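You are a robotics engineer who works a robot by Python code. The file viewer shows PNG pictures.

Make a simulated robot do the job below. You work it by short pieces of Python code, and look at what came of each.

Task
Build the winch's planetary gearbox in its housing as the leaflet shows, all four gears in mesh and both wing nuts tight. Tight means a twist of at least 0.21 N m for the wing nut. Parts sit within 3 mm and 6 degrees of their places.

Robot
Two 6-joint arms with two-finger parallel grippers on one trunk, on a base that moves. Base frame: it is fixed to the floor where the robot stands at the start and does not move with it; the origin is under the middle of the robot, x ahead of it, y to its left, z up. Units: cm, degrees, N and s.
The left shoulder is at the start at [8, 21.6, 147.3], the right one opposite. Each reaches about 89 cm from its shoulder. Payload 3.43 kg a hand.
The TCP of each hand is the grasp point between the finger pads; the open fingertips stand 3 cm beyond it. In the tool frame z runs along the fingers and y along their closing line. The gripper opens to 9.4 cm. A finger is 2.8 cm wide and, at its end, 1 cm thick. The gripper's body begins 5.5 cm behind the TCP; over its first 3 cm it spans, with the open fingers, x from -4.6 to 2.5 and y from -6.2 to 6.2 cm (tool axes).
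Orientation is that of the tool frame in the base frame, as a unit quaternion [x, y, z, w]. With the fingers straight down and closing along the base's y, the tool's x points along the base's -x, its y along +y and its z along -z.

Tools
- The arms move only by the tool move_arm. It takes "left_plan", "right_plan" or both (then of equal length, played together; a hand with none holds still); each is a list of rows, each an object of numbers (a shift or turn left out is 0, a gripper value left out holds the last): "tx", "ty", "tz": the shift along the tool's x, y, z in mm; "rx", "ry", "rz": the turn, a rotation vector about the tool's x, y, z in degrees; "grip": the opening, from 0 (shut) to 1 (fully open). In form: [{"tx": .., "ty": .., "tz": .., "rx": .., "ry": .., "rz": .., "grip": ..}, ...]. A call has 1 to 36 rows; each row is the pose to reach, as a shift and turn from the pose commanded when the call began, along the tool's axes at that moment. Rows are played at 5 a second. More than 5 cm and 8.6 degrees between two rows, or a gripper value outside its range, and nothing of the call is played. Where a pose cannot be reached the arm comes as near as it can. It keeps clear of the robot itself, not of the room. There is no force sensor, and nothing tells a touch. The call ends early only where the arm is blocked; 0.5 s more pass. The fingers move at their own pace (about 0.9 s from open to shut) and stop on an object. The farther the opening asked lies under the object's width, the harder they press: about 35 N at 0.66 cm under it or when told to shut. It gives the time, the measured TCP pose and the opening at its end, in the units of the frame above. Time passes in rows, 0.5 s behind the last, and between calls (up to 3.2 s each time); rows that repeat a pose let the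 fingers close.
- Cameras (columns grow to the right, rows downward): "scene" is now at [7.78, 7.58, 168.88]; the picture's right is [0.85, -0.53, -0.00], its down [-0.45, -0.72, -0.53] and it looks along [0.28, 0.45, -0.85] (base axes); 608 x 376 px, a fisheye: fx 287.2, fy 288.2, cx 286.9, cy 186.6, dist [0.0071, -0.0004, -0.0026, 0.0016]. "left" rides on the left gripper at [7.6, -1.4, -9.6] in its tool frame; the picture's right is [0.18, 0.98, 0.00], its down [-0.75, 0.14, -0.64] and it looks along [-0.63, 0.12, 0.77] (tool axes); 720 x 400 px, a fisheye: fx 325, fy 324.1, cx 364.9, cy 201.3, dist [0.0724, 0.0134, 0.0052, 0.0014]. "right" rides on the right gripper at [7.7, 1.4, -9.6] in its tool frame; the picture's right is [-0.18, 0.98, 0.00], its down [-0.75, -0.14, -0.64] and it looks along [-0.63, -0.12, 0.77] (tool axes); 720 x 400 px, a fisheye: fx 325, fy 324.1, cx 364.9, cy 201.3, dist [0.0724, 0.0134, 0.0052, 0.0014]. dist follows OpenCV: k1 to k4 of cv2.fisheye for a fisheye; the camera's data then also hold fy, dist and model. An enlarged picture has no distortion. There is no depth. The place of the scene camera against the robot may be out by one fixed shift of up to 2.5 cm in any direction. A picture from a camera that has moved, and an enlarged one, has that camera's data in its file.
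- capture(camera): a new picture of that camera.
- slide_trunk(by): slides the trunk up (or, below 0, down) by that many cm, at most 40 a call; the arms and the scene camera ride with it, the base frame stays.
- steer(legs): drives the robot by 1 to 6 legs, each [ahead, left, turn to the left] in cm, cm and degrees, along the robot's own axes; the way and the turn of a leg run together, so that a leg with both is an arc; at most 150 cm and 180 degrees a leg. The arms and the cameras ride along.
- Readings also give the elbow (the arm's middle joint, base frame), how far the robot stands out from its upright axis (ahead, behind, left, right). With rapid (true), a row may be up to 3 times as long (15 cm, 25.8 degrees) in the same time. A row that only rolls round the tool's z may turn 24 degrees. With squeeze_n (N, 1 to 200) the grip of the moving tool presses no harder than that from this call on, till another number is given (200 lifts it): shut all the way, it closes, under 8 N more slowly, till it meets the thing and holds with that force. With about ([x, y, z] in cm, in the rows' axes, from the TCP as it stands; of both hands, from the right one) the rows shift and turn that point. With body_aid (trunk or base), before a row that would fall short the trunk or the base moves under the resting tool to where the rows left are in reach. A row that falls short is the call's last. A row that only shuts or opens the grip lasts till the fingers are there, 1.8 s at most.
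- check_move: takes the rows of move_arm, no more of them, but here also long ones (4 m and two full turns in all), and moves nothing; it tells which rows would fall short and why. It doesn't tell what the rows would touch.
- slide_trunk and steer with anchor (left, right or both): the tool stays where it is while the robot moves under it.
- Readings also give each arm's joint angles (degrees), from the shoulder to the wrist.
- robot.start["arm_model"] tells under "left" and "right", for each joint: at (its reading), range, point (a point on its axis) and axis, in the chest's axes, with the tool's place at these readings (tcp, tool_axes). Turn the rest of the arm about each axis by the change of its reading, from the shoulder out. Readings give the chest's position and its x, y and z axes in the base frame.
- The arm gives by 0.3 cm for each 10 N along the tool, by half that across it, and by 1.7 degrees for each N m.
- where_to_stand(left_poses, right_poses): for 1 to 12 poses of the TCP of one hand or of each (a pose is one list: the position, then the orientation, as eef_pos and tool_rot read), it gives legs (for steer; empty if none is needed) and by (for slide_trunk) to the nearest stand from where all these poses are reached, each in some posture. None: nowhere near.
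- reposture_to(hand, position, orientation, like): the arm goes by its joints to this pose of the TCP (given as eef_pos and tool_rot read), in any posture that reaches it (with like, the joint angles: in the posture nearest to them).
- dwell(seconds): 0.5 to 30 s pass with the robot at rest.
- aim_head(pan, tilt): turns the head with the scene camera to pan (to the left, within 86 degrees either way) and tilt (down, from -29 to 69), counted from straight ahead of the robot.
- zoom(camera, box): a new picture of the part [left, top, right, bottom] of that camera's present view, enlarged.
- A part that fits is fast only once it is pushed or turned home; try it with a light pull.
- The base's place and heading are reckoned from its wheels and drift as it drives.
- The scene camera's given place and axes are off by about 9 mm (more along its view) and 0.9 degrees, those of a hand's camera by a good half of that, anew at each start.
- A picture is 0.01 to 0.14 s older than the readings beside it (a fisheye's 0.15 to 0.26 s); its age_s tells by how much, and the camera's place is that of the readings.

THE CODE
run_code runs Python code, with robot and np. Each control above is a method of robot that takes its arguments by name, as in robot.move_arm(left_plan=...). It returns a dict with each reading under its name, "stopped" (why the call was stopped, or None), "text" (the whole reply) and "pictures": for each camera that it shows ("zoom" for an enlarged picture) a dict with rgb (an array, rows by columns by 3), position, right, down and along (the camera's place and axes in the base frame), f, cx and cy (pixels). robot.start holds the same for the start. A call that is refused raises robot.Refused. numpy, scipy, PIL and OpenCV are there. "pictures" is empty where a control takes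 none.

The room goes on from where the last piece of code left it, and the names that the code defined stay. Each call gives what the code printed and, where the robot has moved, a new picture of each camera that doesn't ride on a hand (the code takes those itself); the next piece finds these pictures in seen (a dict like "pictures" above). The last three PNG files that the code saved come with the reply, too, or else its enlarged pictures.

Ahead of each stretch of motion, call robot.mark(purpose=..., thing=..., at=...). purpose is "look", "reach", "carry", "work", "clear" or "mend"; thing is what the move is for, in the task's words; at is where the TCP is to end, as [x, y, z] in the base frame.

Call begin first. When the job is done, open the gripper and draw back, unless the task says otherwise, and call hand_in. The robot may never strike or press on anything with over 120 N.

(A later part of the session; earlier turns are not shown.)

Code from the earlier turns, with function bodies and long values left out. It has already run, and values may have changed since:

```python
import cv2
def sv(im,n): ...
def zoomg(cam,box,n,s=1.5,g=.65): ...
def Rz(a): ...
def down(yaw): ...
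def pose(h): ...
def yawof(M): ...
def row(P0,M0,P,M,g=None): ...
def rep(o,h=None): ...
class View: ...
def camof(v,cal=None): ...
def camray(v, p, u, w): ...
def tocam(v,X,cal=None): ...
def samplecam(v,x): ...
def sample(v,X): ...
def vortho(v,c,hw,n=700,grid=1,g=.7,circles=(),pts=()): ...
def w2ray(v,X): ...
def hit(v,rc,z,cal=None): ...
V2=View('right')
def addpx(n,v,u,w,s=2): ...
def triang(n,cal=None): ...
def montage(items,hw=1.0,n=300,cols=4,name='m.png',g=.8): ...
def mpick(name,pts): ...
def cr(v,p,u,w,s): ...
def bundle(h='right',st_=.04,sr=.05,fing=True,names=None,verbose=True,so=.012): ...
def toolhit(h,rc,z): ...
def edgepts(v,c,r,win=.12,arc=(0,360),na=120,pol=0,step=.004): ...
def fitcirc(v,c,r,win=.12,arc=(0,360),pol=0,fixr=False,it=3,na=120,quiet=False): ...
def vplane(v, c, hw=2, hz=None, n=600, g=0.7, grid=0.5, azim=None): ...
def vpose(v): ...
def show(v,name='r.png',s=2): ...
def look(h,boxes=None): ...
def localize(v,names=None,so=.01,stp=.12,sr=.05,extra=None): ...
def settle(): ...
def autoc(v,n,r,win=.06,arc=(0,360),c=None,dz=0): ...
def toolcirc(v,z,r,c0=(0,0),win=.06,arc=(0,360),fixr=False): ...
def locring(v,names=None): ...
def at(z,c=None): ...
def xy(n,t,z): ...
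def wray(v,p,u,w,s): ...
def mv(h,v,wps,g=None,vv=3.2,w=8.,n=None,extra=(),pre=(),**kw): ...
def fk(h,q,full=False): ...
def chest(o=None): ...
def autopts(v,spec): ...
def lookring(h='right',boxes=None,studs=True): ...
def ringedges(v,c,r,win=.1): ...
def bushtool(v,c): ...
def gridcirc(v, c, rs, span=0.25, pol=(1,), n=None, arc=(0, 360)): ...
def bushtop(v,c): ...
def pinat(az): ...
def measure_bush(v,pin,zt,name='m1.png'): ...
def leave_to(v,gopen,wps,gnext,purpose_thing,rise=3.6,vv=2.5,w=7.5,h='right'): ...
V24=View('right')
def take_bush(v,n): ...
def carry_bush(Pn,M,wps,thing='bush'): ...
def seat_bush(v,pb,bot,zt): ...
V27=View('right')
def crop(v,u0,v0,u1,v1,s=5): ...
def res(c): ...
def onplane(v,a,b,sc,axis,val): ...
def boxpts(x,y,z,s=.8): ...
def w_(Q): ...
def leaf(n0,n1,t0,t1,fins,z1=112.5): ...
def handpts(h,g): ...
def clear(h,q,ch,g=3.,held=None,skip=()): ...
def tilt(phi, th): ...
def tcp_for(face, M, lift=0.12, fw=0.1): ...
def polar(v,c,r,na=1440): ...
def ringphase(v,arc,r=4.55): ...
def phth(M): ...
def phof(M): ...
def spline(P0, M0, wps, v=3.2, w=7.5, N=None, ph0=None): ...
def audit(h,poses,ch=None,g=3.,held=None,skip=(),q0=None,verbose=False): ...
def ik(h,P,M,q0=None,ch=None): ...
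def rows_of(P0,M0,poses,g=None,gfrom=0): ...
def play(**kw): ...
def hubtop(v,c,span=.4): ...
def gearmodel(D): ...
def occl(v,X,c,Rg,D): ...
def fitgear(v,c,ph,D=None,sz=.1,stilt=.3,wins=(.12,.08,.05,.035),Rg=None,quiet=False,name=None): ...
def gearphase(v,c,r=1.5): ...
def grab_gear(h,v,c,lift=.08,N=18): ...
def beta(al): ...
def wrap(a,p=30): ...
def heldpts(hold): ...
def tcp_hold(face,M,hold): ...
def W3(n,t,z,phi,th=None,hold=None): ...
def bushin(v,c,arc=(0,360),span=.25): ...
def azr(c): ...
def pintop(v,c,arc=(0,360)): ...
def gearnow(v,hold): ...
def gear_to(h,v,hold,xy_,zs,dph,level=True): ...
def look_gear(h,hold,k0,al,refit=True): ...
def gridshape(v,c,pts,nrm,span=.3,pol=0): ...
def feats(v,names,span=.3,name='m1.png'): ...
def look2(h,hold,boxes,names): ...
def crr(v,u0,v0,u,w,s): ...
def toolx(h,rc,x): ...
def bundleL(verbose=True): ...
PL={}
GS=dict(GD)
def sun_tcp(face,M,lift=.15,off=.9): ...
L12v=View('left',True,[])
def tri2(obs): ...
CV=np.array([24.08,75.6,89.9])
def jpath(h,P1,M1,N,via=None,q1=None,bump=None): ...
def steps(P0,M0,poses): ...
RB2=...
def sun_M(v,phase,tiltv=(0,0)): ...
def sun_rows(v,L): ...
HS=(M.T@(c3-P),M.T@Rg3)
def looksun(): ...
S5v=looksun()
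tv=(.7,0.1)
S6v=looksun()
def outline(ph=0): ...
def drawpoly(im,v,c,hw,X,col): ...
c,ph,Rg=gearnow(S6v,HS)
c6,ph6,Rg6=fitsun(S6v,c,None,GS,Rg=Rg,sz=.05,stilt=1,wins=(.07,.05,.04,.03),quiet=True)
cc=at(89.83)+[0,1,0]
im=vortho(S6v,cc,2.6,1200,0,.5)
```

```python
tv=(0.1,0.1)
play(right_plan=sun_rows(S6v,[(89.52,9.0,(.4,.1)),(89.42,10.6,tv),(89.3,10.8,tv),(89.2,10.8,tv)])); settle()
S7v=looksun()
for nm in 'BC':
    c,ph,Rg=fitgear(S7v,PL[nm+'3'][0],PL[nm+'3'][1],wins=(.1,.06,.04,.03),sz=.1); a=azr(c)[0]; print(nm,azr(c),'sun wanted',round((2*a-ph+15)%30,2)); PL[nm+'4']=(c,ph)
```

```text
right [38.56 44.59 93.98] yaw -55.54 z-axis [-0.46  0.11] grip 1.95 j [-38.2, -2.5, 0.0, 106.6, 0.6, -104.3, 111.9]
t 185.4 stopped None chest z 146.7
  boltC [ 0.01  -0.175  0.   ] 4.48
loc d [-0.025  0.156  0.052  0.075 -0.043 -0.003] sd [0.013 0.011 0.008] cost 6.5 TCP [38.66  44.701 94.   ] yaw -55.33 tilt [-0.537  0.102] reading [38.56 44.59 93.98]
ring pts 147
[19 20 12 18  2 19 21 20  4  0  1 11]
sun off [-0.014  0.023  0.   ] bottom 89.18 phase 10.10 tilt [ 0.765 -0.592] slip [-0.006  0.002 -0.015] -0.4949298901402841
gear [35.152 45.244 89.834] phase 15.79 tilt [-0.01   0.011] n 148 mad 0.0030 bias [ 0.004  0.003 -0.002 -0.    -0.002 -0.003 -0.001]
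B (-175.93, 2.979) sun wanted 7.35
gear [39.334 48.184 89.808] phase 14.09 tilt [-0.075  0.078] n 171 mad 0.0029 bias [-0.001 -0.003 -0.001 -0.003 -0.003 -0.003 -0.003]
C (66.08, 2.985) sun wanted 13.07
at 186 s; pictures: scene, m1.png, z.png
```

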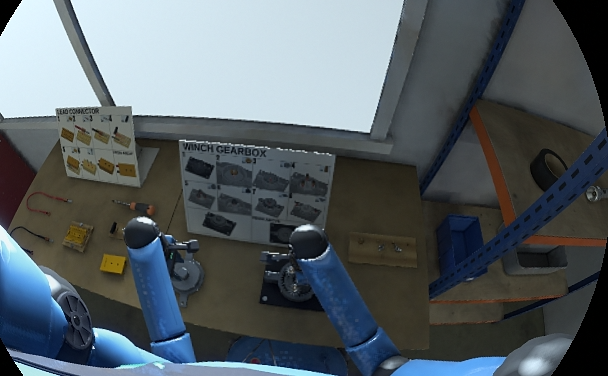

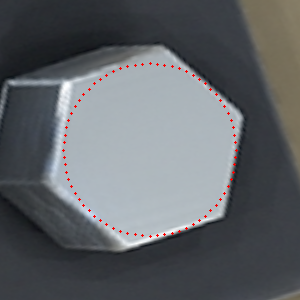

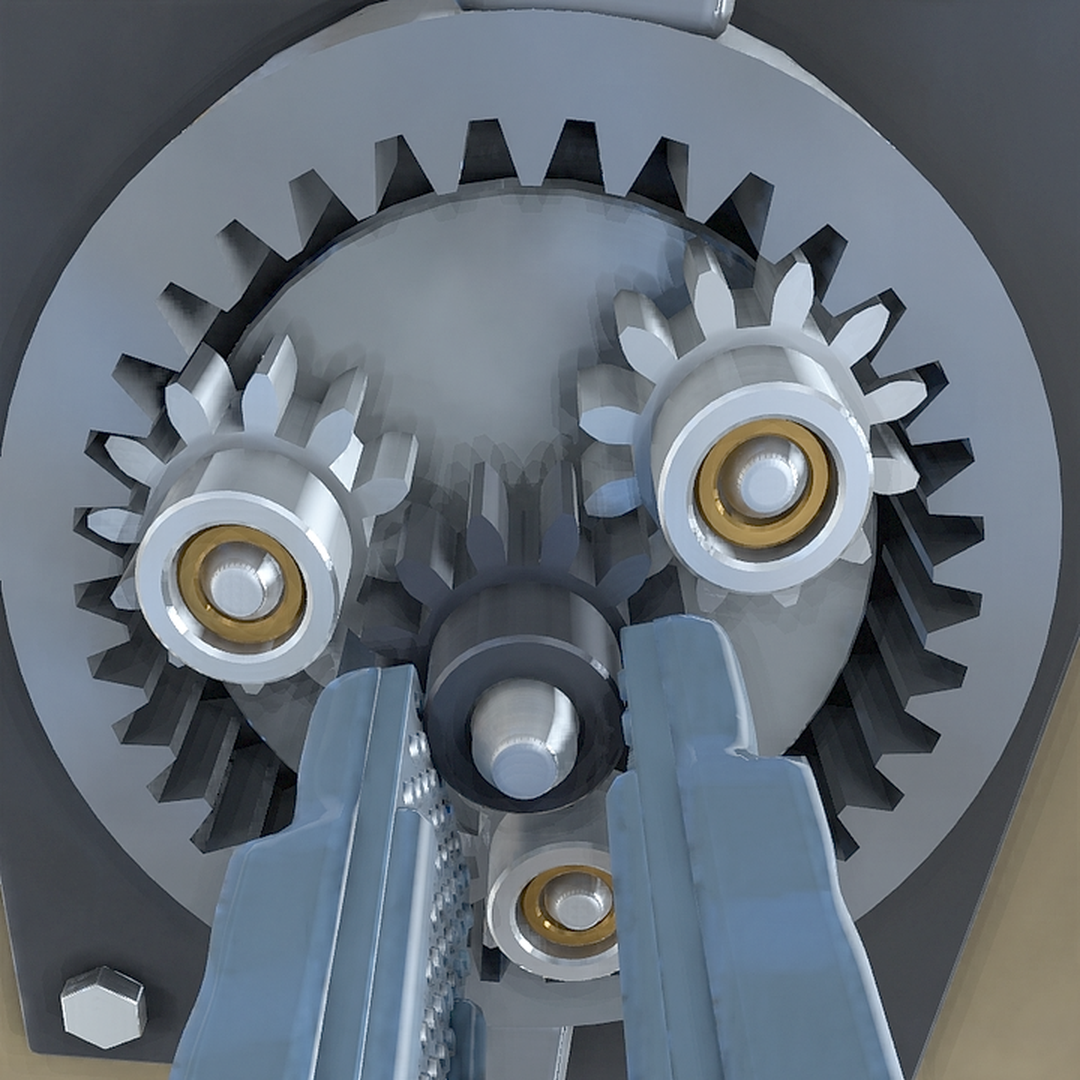

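```python
robot.mark(purpose='carry',thing='sun gear',at=list(map(float,tcp_hold(at(88.3+1.5),pose('right')[1],HS))))
P,M=vpose(S7v); Mz=Rz(.4)@M
play(right_plan=[row(P,M,P+[0,0,-dz],Mz) for dz in (.3,.6,.82,.9)]); settle()
S8v=looksun()
for nm in 'BC':
    c,ph,Rg=fitgear(S8v,PL[nm+'4'][0],PL[nm+'4'][1],wins=(.1,.06,.04,.03),sz=.1); a=azr(c)[0]; print(nm,azr(c),'sun wanted',round((2*a-ph+15)%30,2)); PL[nm+'5']=(c,ph)
```

```text
right [38.68 44.7  93.25] yaw -55.02 z-axis [-0.56  0.42] grip 1.95 j [-38.2, -2.8, 0.0, 105.5, 0.6, -102.8, 111.5]
t 186.9 stopped None chest z 146.7
  boltC [-0.03   0.025  0.   ] 6.0
loc d [ 0.013  0.035  0.078  0.016 -0.03   0.016] sd [0.013 0.011 0.008] cost 2.6 TCP [38.653 44.692 93.222] yaw -54.91 tilt [-0.463  0.326] reading [38.68 44.7  93.25]
ring pts 157
[19 20 14 18  8 20 21 20  4  0  2 11]
sun off [-0.018  0.035  0.   ] bottom 88.42 phase 10.78 tilt [ 0.546 -0.961] slip [-0.002  0.015  0.002] -0.23895575807523528
gear [35.149 45.238 89.823] phase 15.77 tilt [-0.003 -0.029] n 154 mad 0.0031 bias [ 0.009  0.    -0.001 -0.    -0.003 -0.003 -0.001]
B (-175.82, 2.982) sun wanted 7.59
gear [39.335 48.179 89.799] phase 14.09 tilt [-0.217  0.066] n 165 mad 0.0025 bias [-0.001 -0.002  0.    -0.003 -0.003 -0.002 -0.001]
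C (66.01, 2.981) sun wanted 12.93
at 187 s; pictures: scene, m1.png, z.png
```

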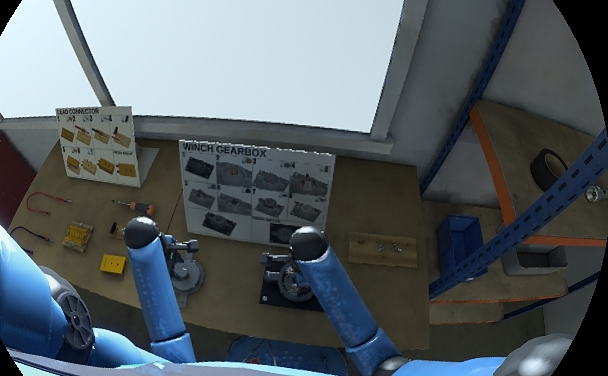

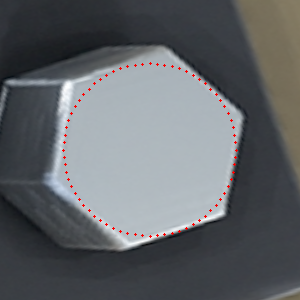

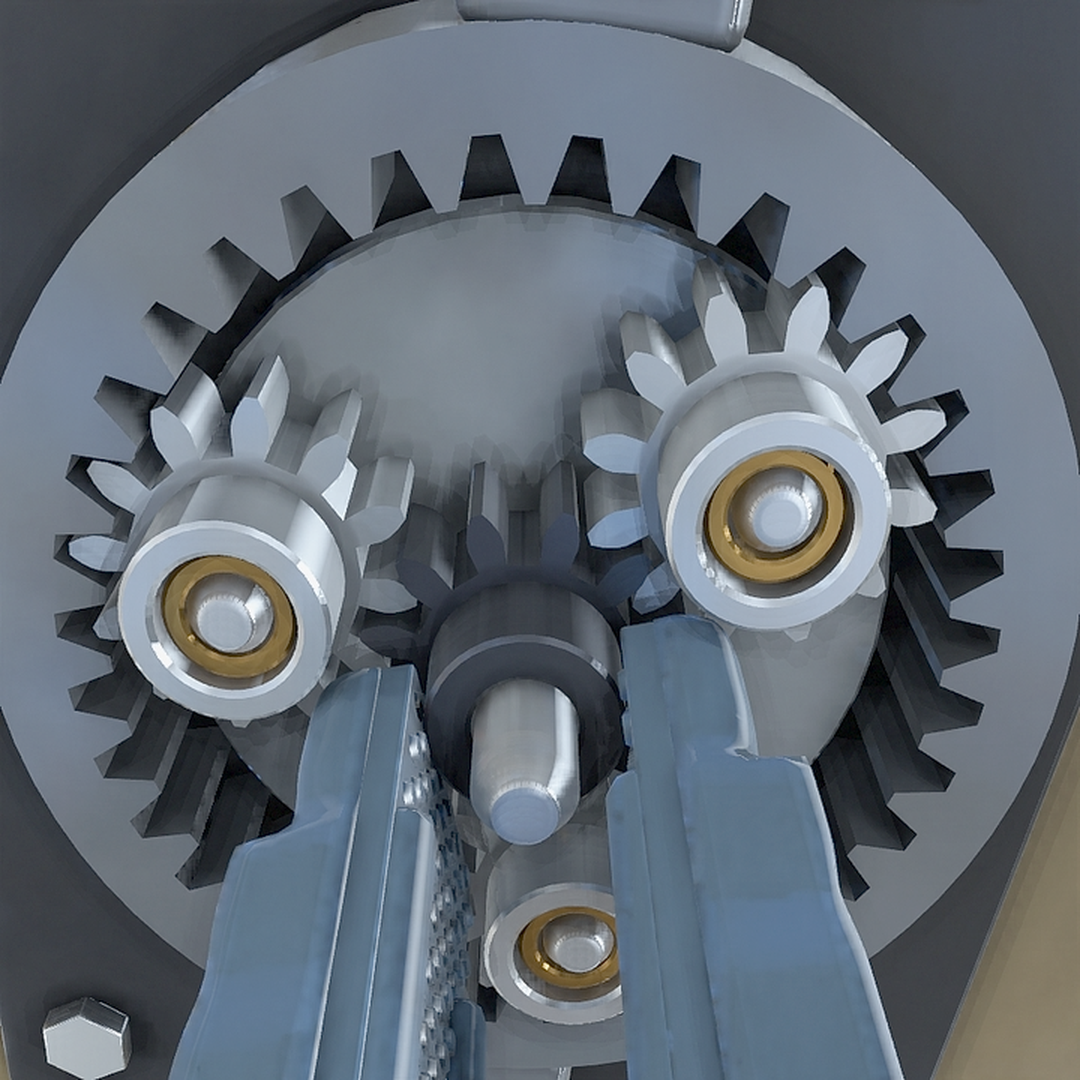

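```python
P,M=vpose(S8v)
robot.mark(purpose='clear',thing='sun gear',at=list(map(float,P+[0,0,4])))
g=2.33/9.4
rows=[row(P,M,P+[0,0,-.08],M,g),row(P,M,P+[0,0,-.08],M,g),row(P,M,P+[0,0,.4],M,g),row(P,M,P+[0,0,1.4],M,g),row(P,M,P+[0,0,3.0],M,g),row(P,M,P+[0,0,4.2],M,3./9.4)]
play(right_plan=rows); settle()
S9v=View('right',False,RB2+[[330,50,410,130]]); feats(S9v,['boltC']); locring(S9v,['boltC'])
for nm in 'BC':
    c,ph,Rg=fitgear(S9v,PL[nm+'5'][0],PL[nm+'5'][1],wins=(.1,.06,.04,.03),sz=.1); a=azr(c)[0]; print(nm,azr(c),'sun wanted',round((2*a-ph+15)%30,2))
c,ph,Rg=fitsun(S9v,at(89.82),10.8,GS,sz=.1,wins=(.08,.05,.04,.03),name='g.png')
zoomg('right',[260,0,480,180],'z.png')
```

```text
right [38.62 44.46 97.24] yaw -54.77 z-axis [-0.57 -0.09] grip 3.05 j [-38.2, -1.7, 0.0, 111.8, 0.5, -110.5, 111.3]
t 189.2 stopped None chest z 146.72
  boltC [0.115 0.    0.   ] 5.49
loc d [-0.149  0.039  0.05   0.004  0.003  0.068] sd [0.016 0.015 0.009] cost 4.3 TCP [38.568 44.535 97.31 ] yaw -54.62 tilt [-0.517 -0.072] reading [38.62 44.47 97.23]
ring pts 133
[20 20 14  0  1 19 20 20  3  2  9  5]
gear [35.146 45.229 89.848] phase 15.33 tilt [ 0.032 -0.057] n 166 mad 0.0029 bias [ 0.009  0.    -0.    -0.001 -0.003 -0.003 -0.003]
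B (-175.65, 2.986) sun wanted 8.37
gear [39.326 48.184 89.833] phase 14.07 tilt [-0.132  0.051] n 175 mad 0.0021 bias [-0.    -0.003 -0.001 -0.002 -0.    -0.001 -0.001]
C (66.21, 2.982) sun wanted 13.35
gear [38.081 45.478 89.834] phase 11.06 tilt [0.006 0.137] n 169 mad 0.0038 bias [ 0.    -0.002 -0.001 -0.001 -0.002 -0.001 -0.   ]
at 190 s; pictures: scene, m1.png, g.png, z.png
```

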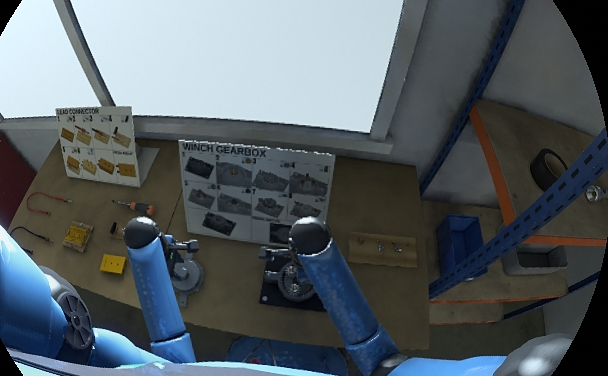

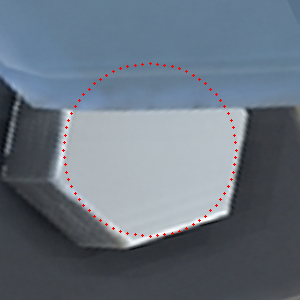

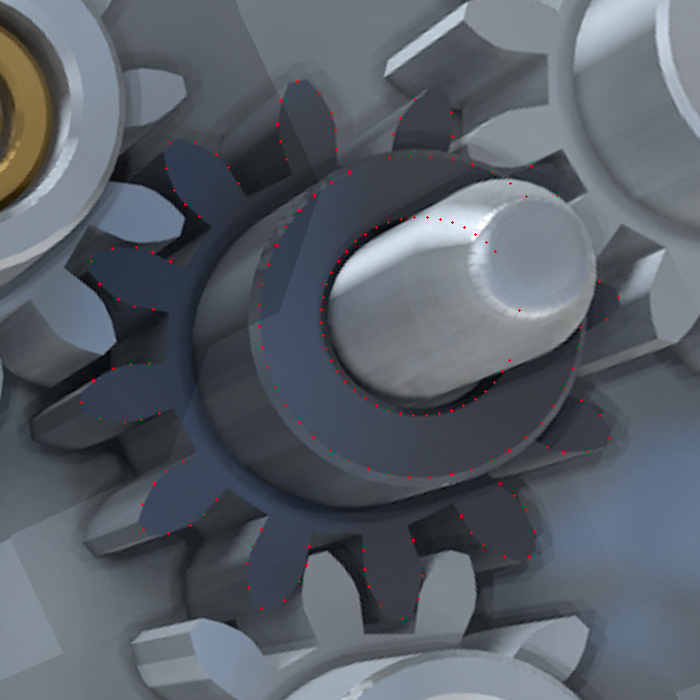

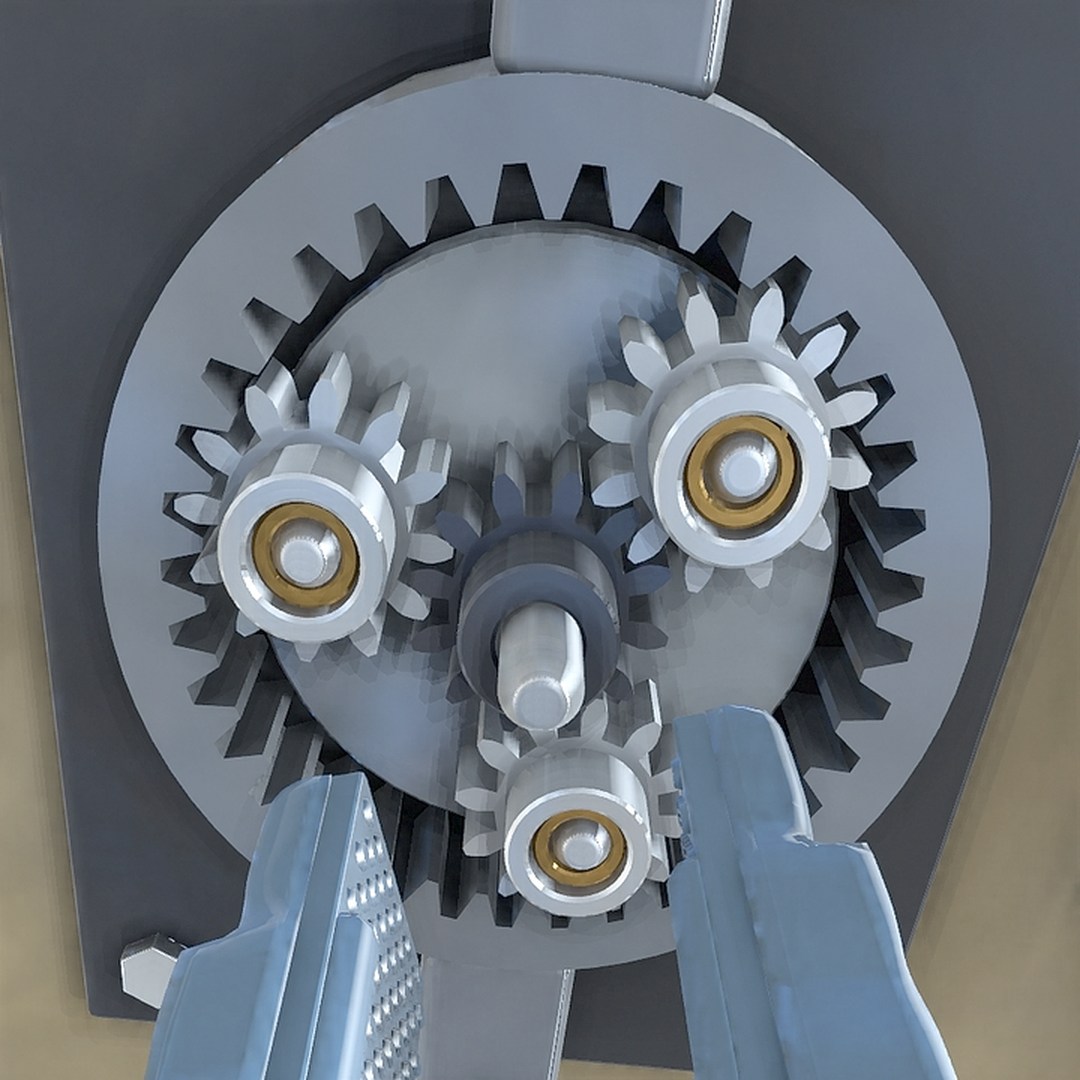

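```python
c,ph,Rg=fitgear(S9v,PL['A'][0]+[0.03,-.04,-.04],14.3,wins=(.08,.05,.04,.03),sz=.1,name='gA.png'); print(azr(c))
ims=[vortho(v,np.array([59,24.8,87.6]),5,600,1) for v in (L12v,V24,V27,V2)]
sv(np.vstack([np.hstack(ims[:2]),np.hstack(ims[2:])]),'o1.png')
for v in (L12v,V24,V27,V2): print(camof(v)[0])
```

```text
gear [39.803 43.095 89.864] phase 16.39 tilt [-0.085  0.134] n 146 mad 0.0033 bias [ 0.006  0.003 -0.001 -0.002 -0.002 -0.002 -0.002]
(-54.57, 2.896)
[ 35.56   50.002 124.36 ]
[ 53.184  25.573 100.991]
[ 56.883  24.862 101.12 ]
[ 53.4    26.821 107.441]
at 190 s; pictures: gA.png, o1.png
```

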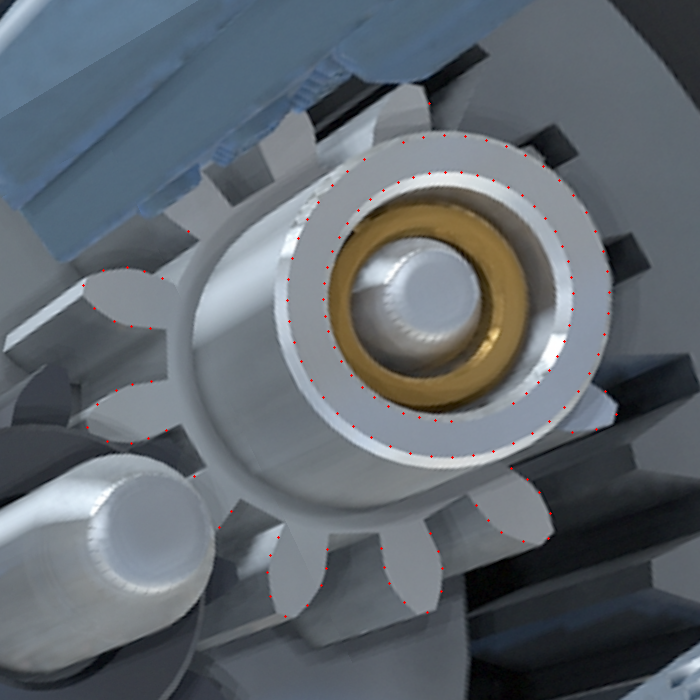

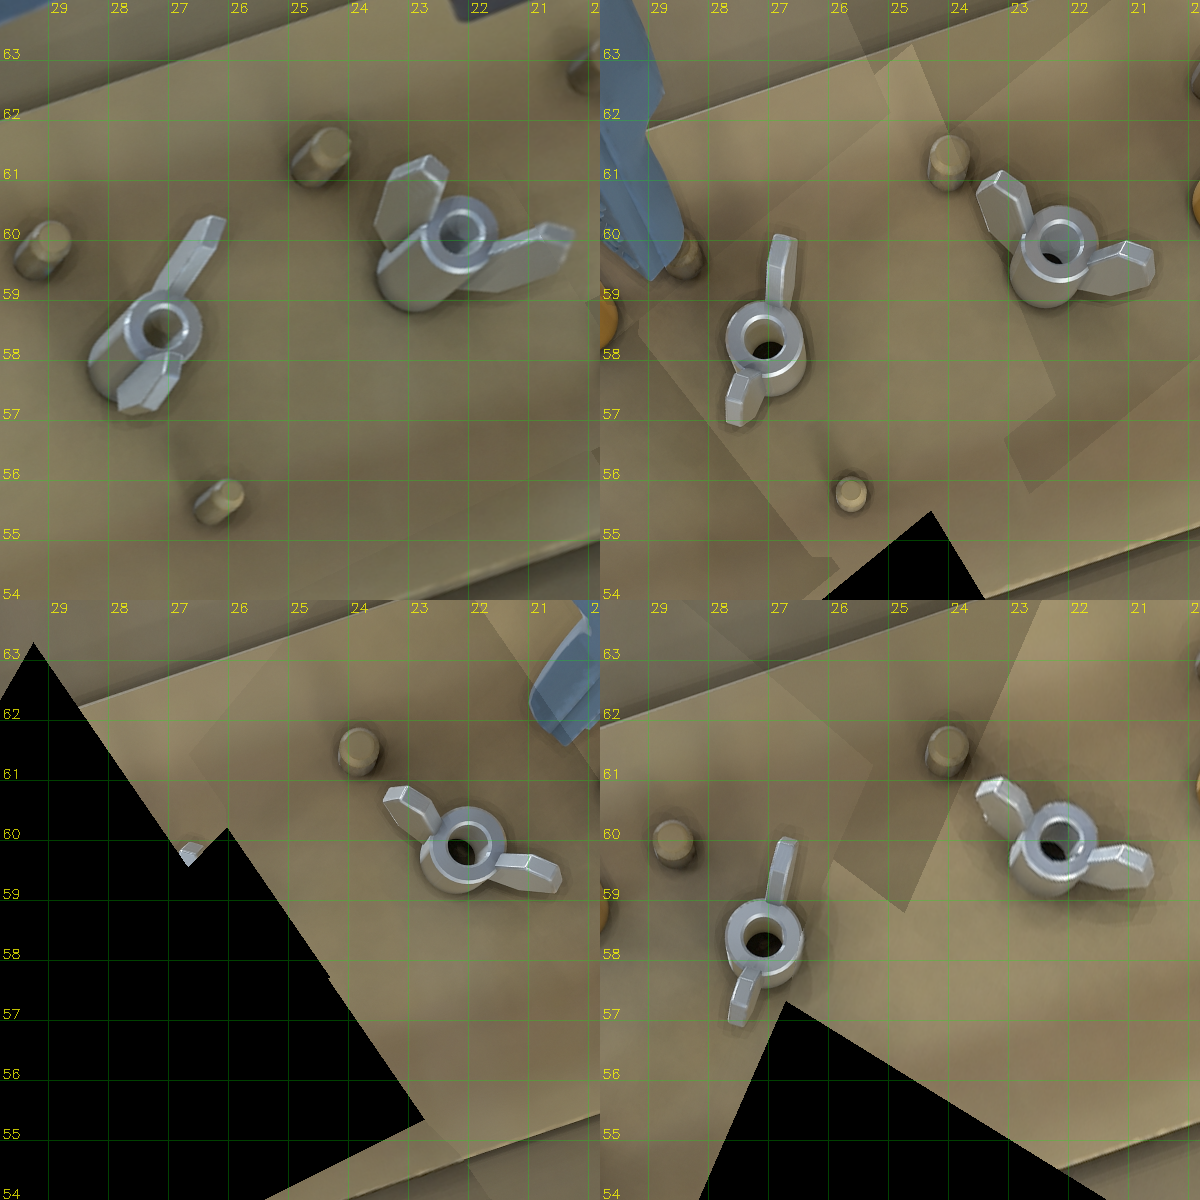

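```python
L12v.add([210,0,270,55]) if 0 else None
NB={}
for nm,c0,vs in [('n1',[58.4,27.1,87.55],(L12v,V24,V2)),('n2',[60,22.2,87.55],(L12v,V24,V27,V2))]:
    obs=[]
    for v in vs:
        c,q=gridcirc(v,np.array(c0),[.36,.59],span=.3,pol=(0,0)); obs.append((v,c)); print(nm,c,round(q,2))
    NB[nm]=tri2(obs)[0]; print(tri2(obs), tri2(obs[1:]) if nm=='n2' else '')
cL=hit(L12v,w2ray(L12v,obs[0][1]),NB['n2'][2])
sv(np.hstack([vplane(L12v,cL,hw=2,n=700,grid=.25,azim=-23.5),vplane(V24,hit(V24,w2ray(V24,obs[1][1]),NB['n2'][2]),hw=2,n=700,grid=.25,azim=-23.5)]),'o1.png')
```

```text
n1 [58.595 27.015 87.55 ] 1.7
n1 [58.39  27.075 87.55 ] 2.02
n1 [58.425 27.075 87.55 ] 1.92
(array([58.413, 27.084, 87.679]), [0.093, 0.071, 0.022]) 
n2 [60.135 22.045 87.55 ] 1.7
n2 [59.975 22.105 87.55 ] 2.09
n2 [59.92 21.96 87.55] 2.21
n2 [60.015 22.08  87.55 ] 1.86
(array([59.962, 22.091, 87.663]), [0.102, 0.055, 0.126, 0.022]) (array([59.93 , 22.076, 87.667]), [0.058, 0.097, 0.056])
at 190 s; pictures: o1.png
```

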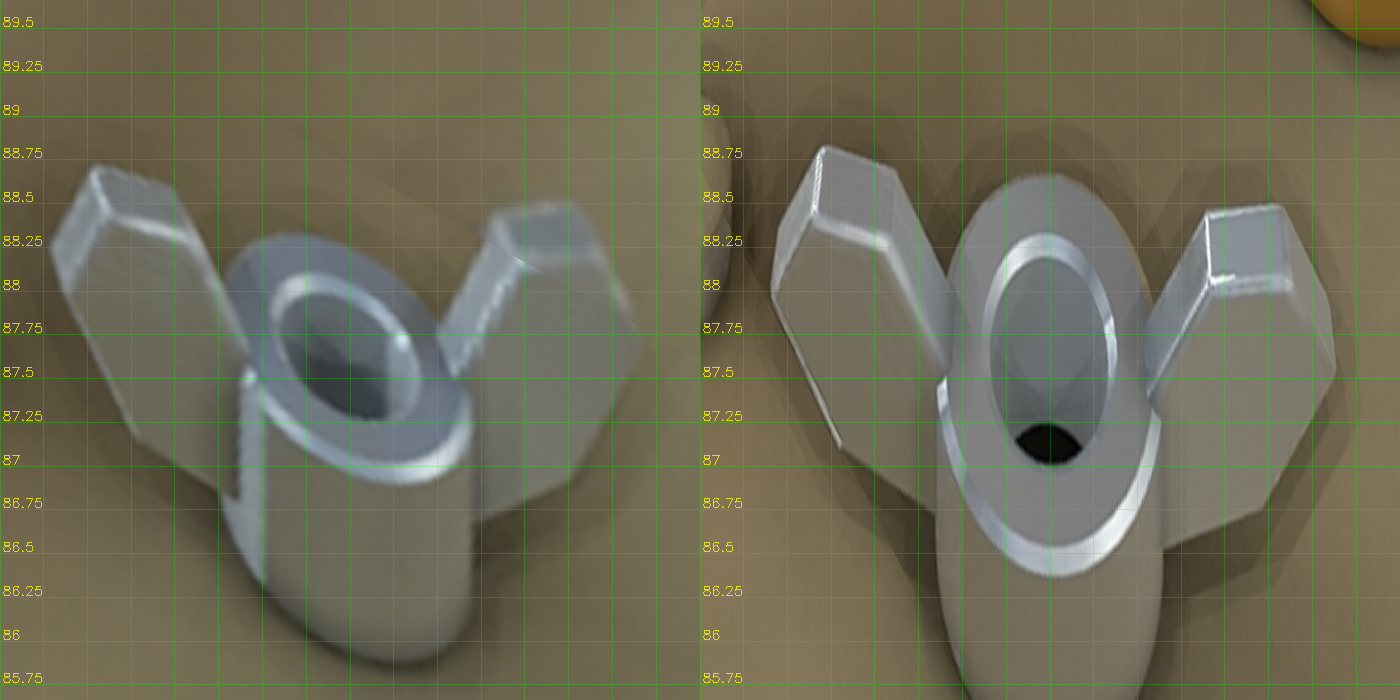

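```python
LBC=[[210,55,275,120],[450,95,515,160],[325,75,405,155],[275,10,375,110],[365,10,465,110],[275,85,375,185],[365,90,465,190]]
L13v=View('left',False,LBC); P,M=vpose(L13v); print(P,yawof(M))
dl=np.array([np.cos(np.radians(26.3)),np.sin(np.radians(26.3)),0])
ims=[]
for c0,r_ in [(at(86.42,CV)+8.2*dl,.36),(at(86.42,CV)-8.2*dl,.36),(CV,1.28)]:
    c,q=gridcirc(L13v,c0,[r_],span=.4,pol=(0,)); print(c,q); ims.append(vortho(L13v,c,1.7 if r_>1 else .8,450,0,circles=[(c,r_)]))
sv(np.hstack(ims),'o1.png')
```

```text
[23.924 75.467 95.923] 116.64433240674404
[31.541 79.173 86.42 ] 4.040729646315955
[16.934 71.882 86.42 ] 4.687011576973416
[24.3  75.51 89.9 ] 2.46501268419164
at 190 s; pictures: o1.png
```

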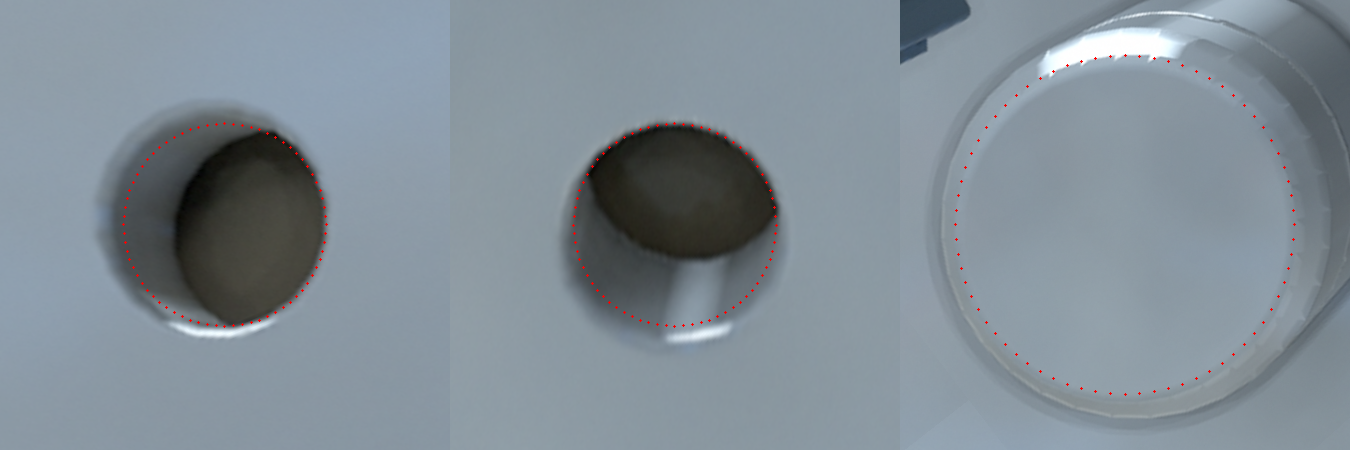

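```python
hs=[]
for c0 in [at(86.42,CV)+8.2*dl+[.14,0,0],at(86.42,CV)-8.2*dl+[.14,0,0]]:
    c,q=gridcirc(L13v,c0,[.42],span=.2,pol=(0,)); hs.append(c); print(c,q)
d=hs[0]-hs[1]; CVc=(hs[0]+hs[1])/2; CVa=np.degrees(np.arctan2(d[1],d[0])); print(CVc,CVa,np.linalg.norm(d))
Pr,Mr=vpose(S9v); N1=np.array([58.41,27.08,87.65])
wr=[(np.array([43,39,98.0]),125.4+45,0),(np.array([52,30.5,96.5]),125.4+140,0),(at(93.3,N1),344.5,0)]
pr_=spline(Pr,Mr,wr,v=3.2,w=8.0); audit('right',pr_,g=3.,skip=('sun',)); print(steps(Pr,Mr,pr_))
rr=rows_of(Pr,Mr,pr_,1.6/9.4,8); print(robot.check_move(right_plan=rr)['text'])
```

```text
[31.586 79.223 86.42 ] 3.055109356983978
[16.869 71.887 86.42 ] 2.8796516948888926
[24.227 75.555 86.42 ] 26.495490618742444 16.44455799886032
right 29 rows; near: {'board': (1.8, 28), 'housing': (1.9, 0), 'table': (4.3, 28)} bad [] max dq [ 2.  1.  0.  2.  0.  1. 10.] end [   3.    7.    0.   95.    0. -101. -149.]
(array([0.7, 1.3, 1.3, 1.3, 1.2, 1.2, 1.1, 1.1, 1.1, 1.1, 1.1, 1.1, 1.1, 1. , 1. , 1. , 0.9, 0.9, 0.8, 0.8, 0.8, 0.8, 0.8, 0.8, 0.8, 0.8, 0.8, 0.6,
       0.3]), array([3.9, 7.9, 7.9, 7.9, 7.9, 7.9, 7.9, 7.9, 7.9, 7.9, 7.9, 7.9, 7.9, 7.9, 7.9, 7.9, 7.9, 7.9, 7.9, 7.9, 7.9, 7.9, 7.9, 7.9, 7.9, 7.9, 7.9, 6.7,
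       3.2]))
right hand would fall short: row 24, 25, 26, 27, 28, 29 (row 24: joint 6 at its end (1 is at the shoulder); short by 0.1 cm and 75.0 degrees; another posture of the arm reaches the last pose; with body_aid the robot looks for a place from which the rows are in reach)
at 190 s; pictures: scene
```

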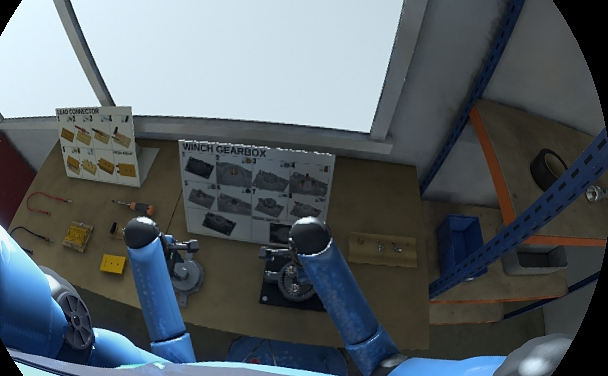

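```python
def rows_of(P0,M0,poses,g=None,gfrom=0):
    out=[]; prev=np.zeros(3)
    for i,(P,M) in enumerate(poses):
        r_=row(P0,M0,P,M,g if i>=gfrom else None); rv=np.array([r_['rx'],r_['ry'],r_['rz']]); a=np.linalg.norm(rv)
        if a>1e-6:
            alt=rv*(a-360)/a
            if np.linalg.norm(alt-prev)<np.linalg.norm(rv-prev): rv=alt
        prev=rv; r_.update(rx=float(round(rv[0],3)),ry=float(round(rv[1],3)),rz=float(round(rv[2],3))); out.append(r_)
    return out
rr=rows_of(Pr,Mr,pr_,1.6/9.4,8); print(rr[-1]); print(robot.check_move(right_plan=rr)['text'])
```

```text
{'tx': -257.366, 'ty': 61.022, 'tz': 38.529, 'rx': 0.775, 'ry': -0.723, 'rz': -219.116, 'grip': 0.1702127659574468}
every row is in reach
at 190 s; pictures: scene
```

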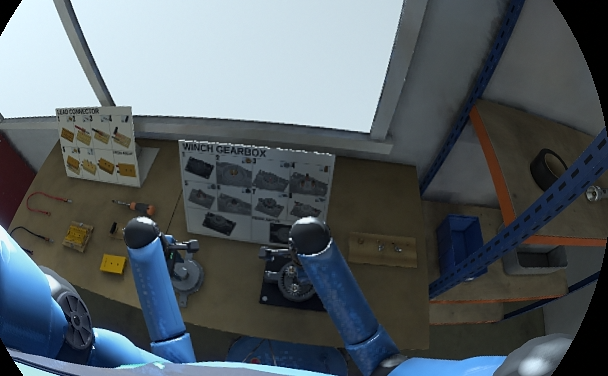

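```python
robot.mark(purpose='reach',thing='first wing nut',at=list(map(float,at(90.85,N1))))
rr=rows_of(Pr,Mr,pr_,2.0/9.4,8); play(right_plan=rr)
P,M=vpose(L13v); Mc=down(CVa+90); Tc=at(91.35,CVc)
robot.mark(purpose='reach',thing='cover',at=list(map(float,Tc)))
play(left_plan=[row(P,M,Tc+[0,0,z],Mc) for z in (3.5,1.7,.45,0)]); settle()
LBC=[[170,75,250,155],[480,125,560,205],[315,110,425,220],[250,20,380,150],[370,20,500,150]]
L14v=View('left',True,LBC); show(L14v,'l.png'); N1v=View('right',True,[[330,70,410,150]]); show(N1v,'r.png')
```

```text
right [58.52 27.18 93.25] yaw 164.71 z-axis [-0.14 -0.21] grip 2.05 j [2.5, 7.0, 0.0, 94.5, 0.0, -101.7, -149.0]
t 195.9 stopped None chest z 146.72
left [24.12 75.45 91.43] yaw 116.76 z-axis [-0.16 -0.04] grip 4.23 j [27.7, -16.5, 0.0, 114.8, -0.1, -98.5, 70.8]
t 197.1 stopped None chest z 146.72
at 198 s; pictures: scene, l.png, r.png
```

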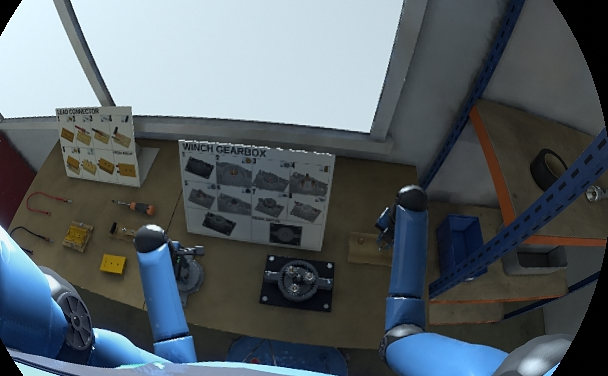

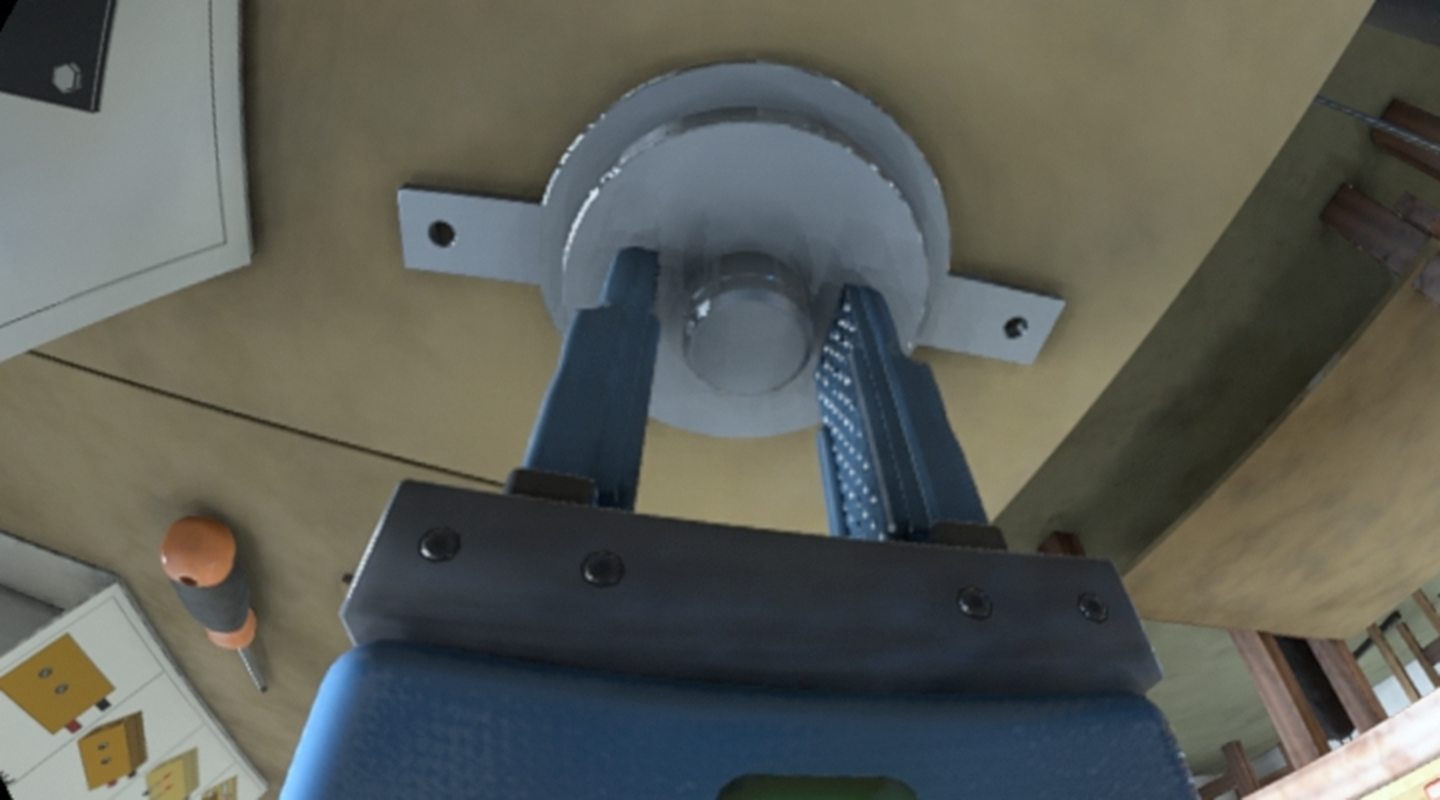

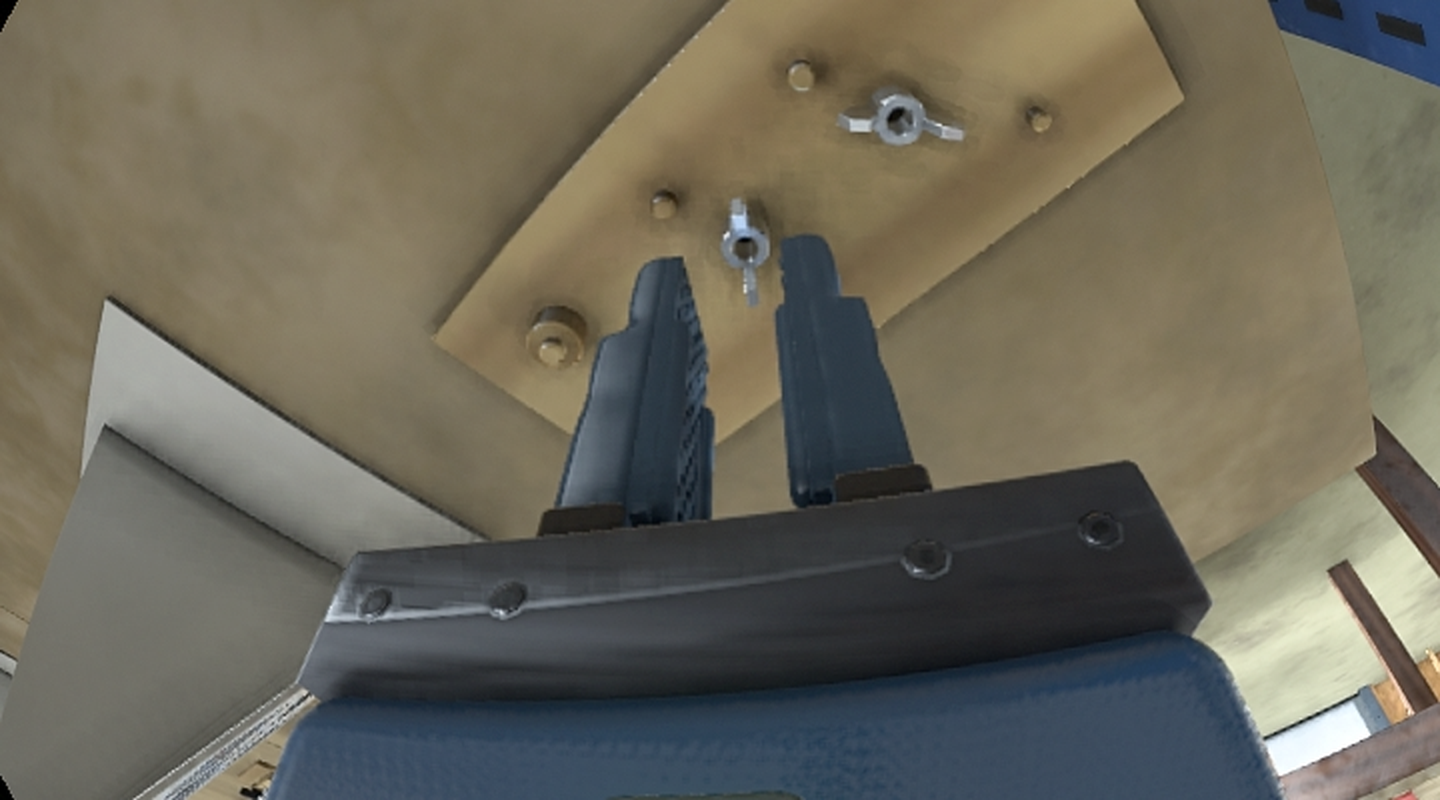

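```python
def coverholes(v,h0,span=.2,name='o1.png'):
    # h0: guess of both hole centres (world); scale from the known 16.4 spacing
    hs=[];ims=[]
    for c0 in h0:
        c,q=gridcirc(v,c0,[.42],span=span,pol=(0,)); hs.append(c); ims.append(vortho(v,c,.8,400,0,circles=[(c,.42)]))
    sv(np.hstack(ims),name); return np.array(hs)
hs=coverholes(L14v,hs); P,M=vpose(L14v); ht=(hs-P)@M; print(ht,ht.mean(0),np.linalg.norm(ht[0]-ht[1]))
assert abs(ht.mean(0)[:2]).max()<.3
o=robot.move_arm(left_plan=[dict(grip=0.)],squeeze_n=30); rep(o,'left')
assert 2.7<o['left_grip_width']<3.2
robot.mark(purpose='carry',thing='cover',at=list(map(float,at(89.79+5.45))))
P,M=pose('left'); play(left_plan=[row(P,M,P+[0,0,z],M) for z in (.3,1.1,2.0)]); settle()
L15v=View('left',False,LBC); P,M=vpose(L15v); h2=coverholes(L15v,P+ht@M.T,span=.3,name='o2.png'); ht2=(h2-P)@M; print(ht2,ht2.mean(0),np.linalg.norm(ht2[0]-ht2[1]))
zoomg('left',[170,0,560,250],'z.png')
```

```text
[[ 0.025 -8.144  4.915]
 [-0.01   8.32   4.99 ]] [0.007 0.088 4.953] 16.46468862601136
left [24.11 75.44 91.42] yaw 116.76 z-axis [-0.32 -0.08] grip 2.95 j [27.7, -16.5, 0.0, 114.8, -0.1, -98.6, 70.8]
t 198.5 stopped None chest z 146.73
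left [24.02 75.65 93.47] yaw 116.76 z-axis [-0.32 -0.08] grip 2.95 j [27.9, -16.2, 0.0, 118.3, -0.1, -102.4, 70.6]
t 199.5 stopped None chest z 146.72
[[-0.002 -8.258  4.914]
 [-0.021  8.208  4.99 ]] [-0.012 -0.025  4.952] 16.466922164036923
at 200 s; pictures: scene, o1.png, o2.png, z.png
```

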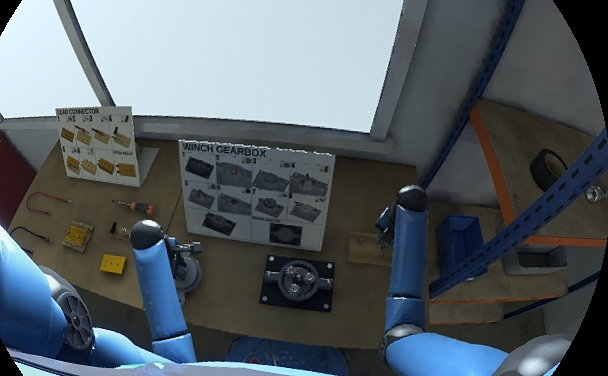

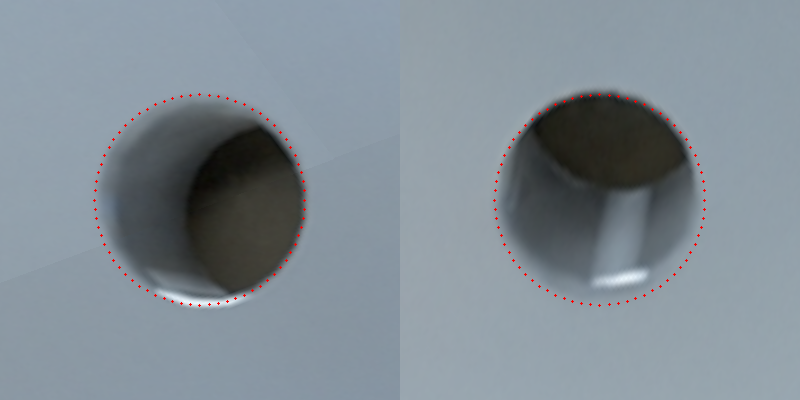

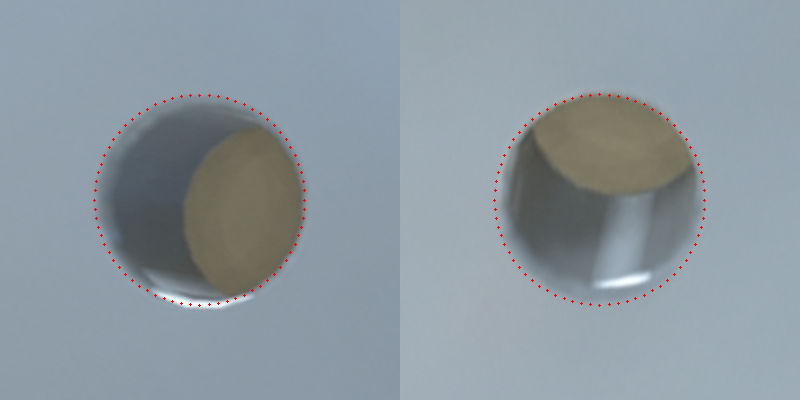

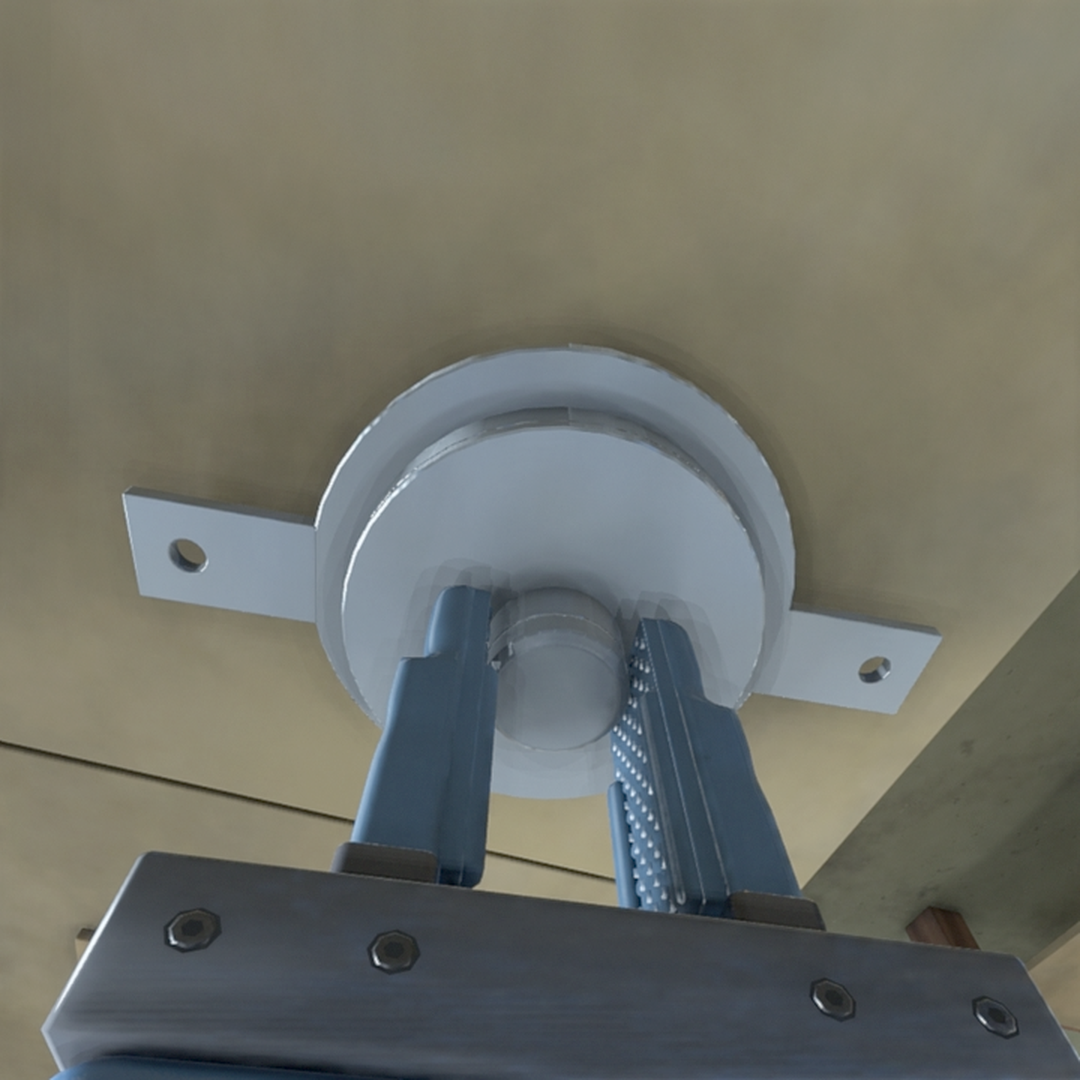

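```python
HC=ht2.copy(); HC[:,2]=4.93; HC[:,1]-=np.sign(HC[:,1])*.03
a=np.radians(np.arange(0,360,15)); cpts=np.vstack([np.stack([5.6*np.cos(a),5.6*np.sin(a),0*a+5.45],1),boxpts((-1.2,1.2),(-9.4,9.4),(4.9,5.45),.5)])
P,M=vpose(L15v); Tq=at(98.7)
wl=[(np.array([25.6,72.5,97.0]),288,0),(np.array([31.5,60,98.9]),248,0),(Tq,198.72,0)]
pl_=spline(P,M,wl,v=3.0,w=7.2); audit('left',pl_,g=3.,held=cpts,skip=('cover',),verbose=True); print(steps(P,M,pl_))
rl=rows_of(P,M,pl_); print(robot.check_move(left_plan=rl)['text'])
```

```text
0 [47.661 62.589 94.625] [  26.  -16.    0.  121.   -0. -105.   71.] {'table': 3.2}
1 [47.775 60.684 96.775] [  21.  -17.    0.  125.   -0. -108.   70.] {}
2 [47.95  58.571 97.468] [  16.  -17.    0.  127.   -0. -109.   69.] {}
3 [48.186 56.279 97.978] [  11.  -18.    0.  128.   -0. -110.   68.] {}
4 [48.462 53.872 98.376] [   5.  -18.    0.  128.   -0. -111.   67.] {}
5 [48.755 51.417 98.662] [  -1.  -17.    0.  128.   -0. -112.   65.] {}
6 [49.043 48.979 98.837] [  -7.  -16.    0.  128.   -0. -112.   64.] {}
7 [49.303 46.622 98.9  ] [ -12.  -15.    0.  127.   -0. -112.   62.] {'housing': 2.9}
8 [49.535 44.345 98.9  ] [ -17.  -14.    0.  126.   -0. -113.   60.] {'housing': 2.1}
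9 [49.762 42.086 98.896] [ -21.  -12.    0.  125.   -0. -113.   58.] {'housing': 2.0}
10 [49.983 39.847 98.886] [ -25.  -10.    0.  123.   -0. -113.   55.] {'housing': 2.0}
11 [50.197 37.628 98.867] [ -29.   -8.    0.  121.   -0. -113.   52.] {'housing': 0.8}
12 [50.405 35.431 98.835] [ -32.   -6.    0.  119.   -0. -113.   48.] {'housing': 0.8}
13 [50.605 33.255 98.787] [ -36.   -4.    0.  117.   -0. -113.   45.] {'housing': 0.7}
14 [50.77  31.423 98.732] [ -38.   -2.    0.  115.   -0. -113.   41.] {'housing': 0.7}
15 [50.845 30.567 98.7  ] [ -39.   -1.    0.  114.    0. -113.   40.] {'housing': 0.7}
left 16 rows; near: {'leaf': (5.1, 0), 'housing': (0.7, 15), 'table': (3.2, 0)} bad [] max dq [6. 2. 0. 4. 0. 4. 4.] end [ -39.   -1.    0.  114.    0. -113.   40.]
(array([1.6, 2.9, 2.2, 2.4, 2.5, 2.5, 2.5, 2.4, 2.3, 2.3, 2.2, 2.2, 2.2, 2.2, 1.8, 0.9]), array([2.3, 5. , 5.8, 6.5, 7. , 7.2, 7.2, 7.1, 6.9, 6.9, 6.9, 6.9, 6.9, 6.9, 5.8, 2.7]))
every row is in reach
at 200 s; pictures: scene
```

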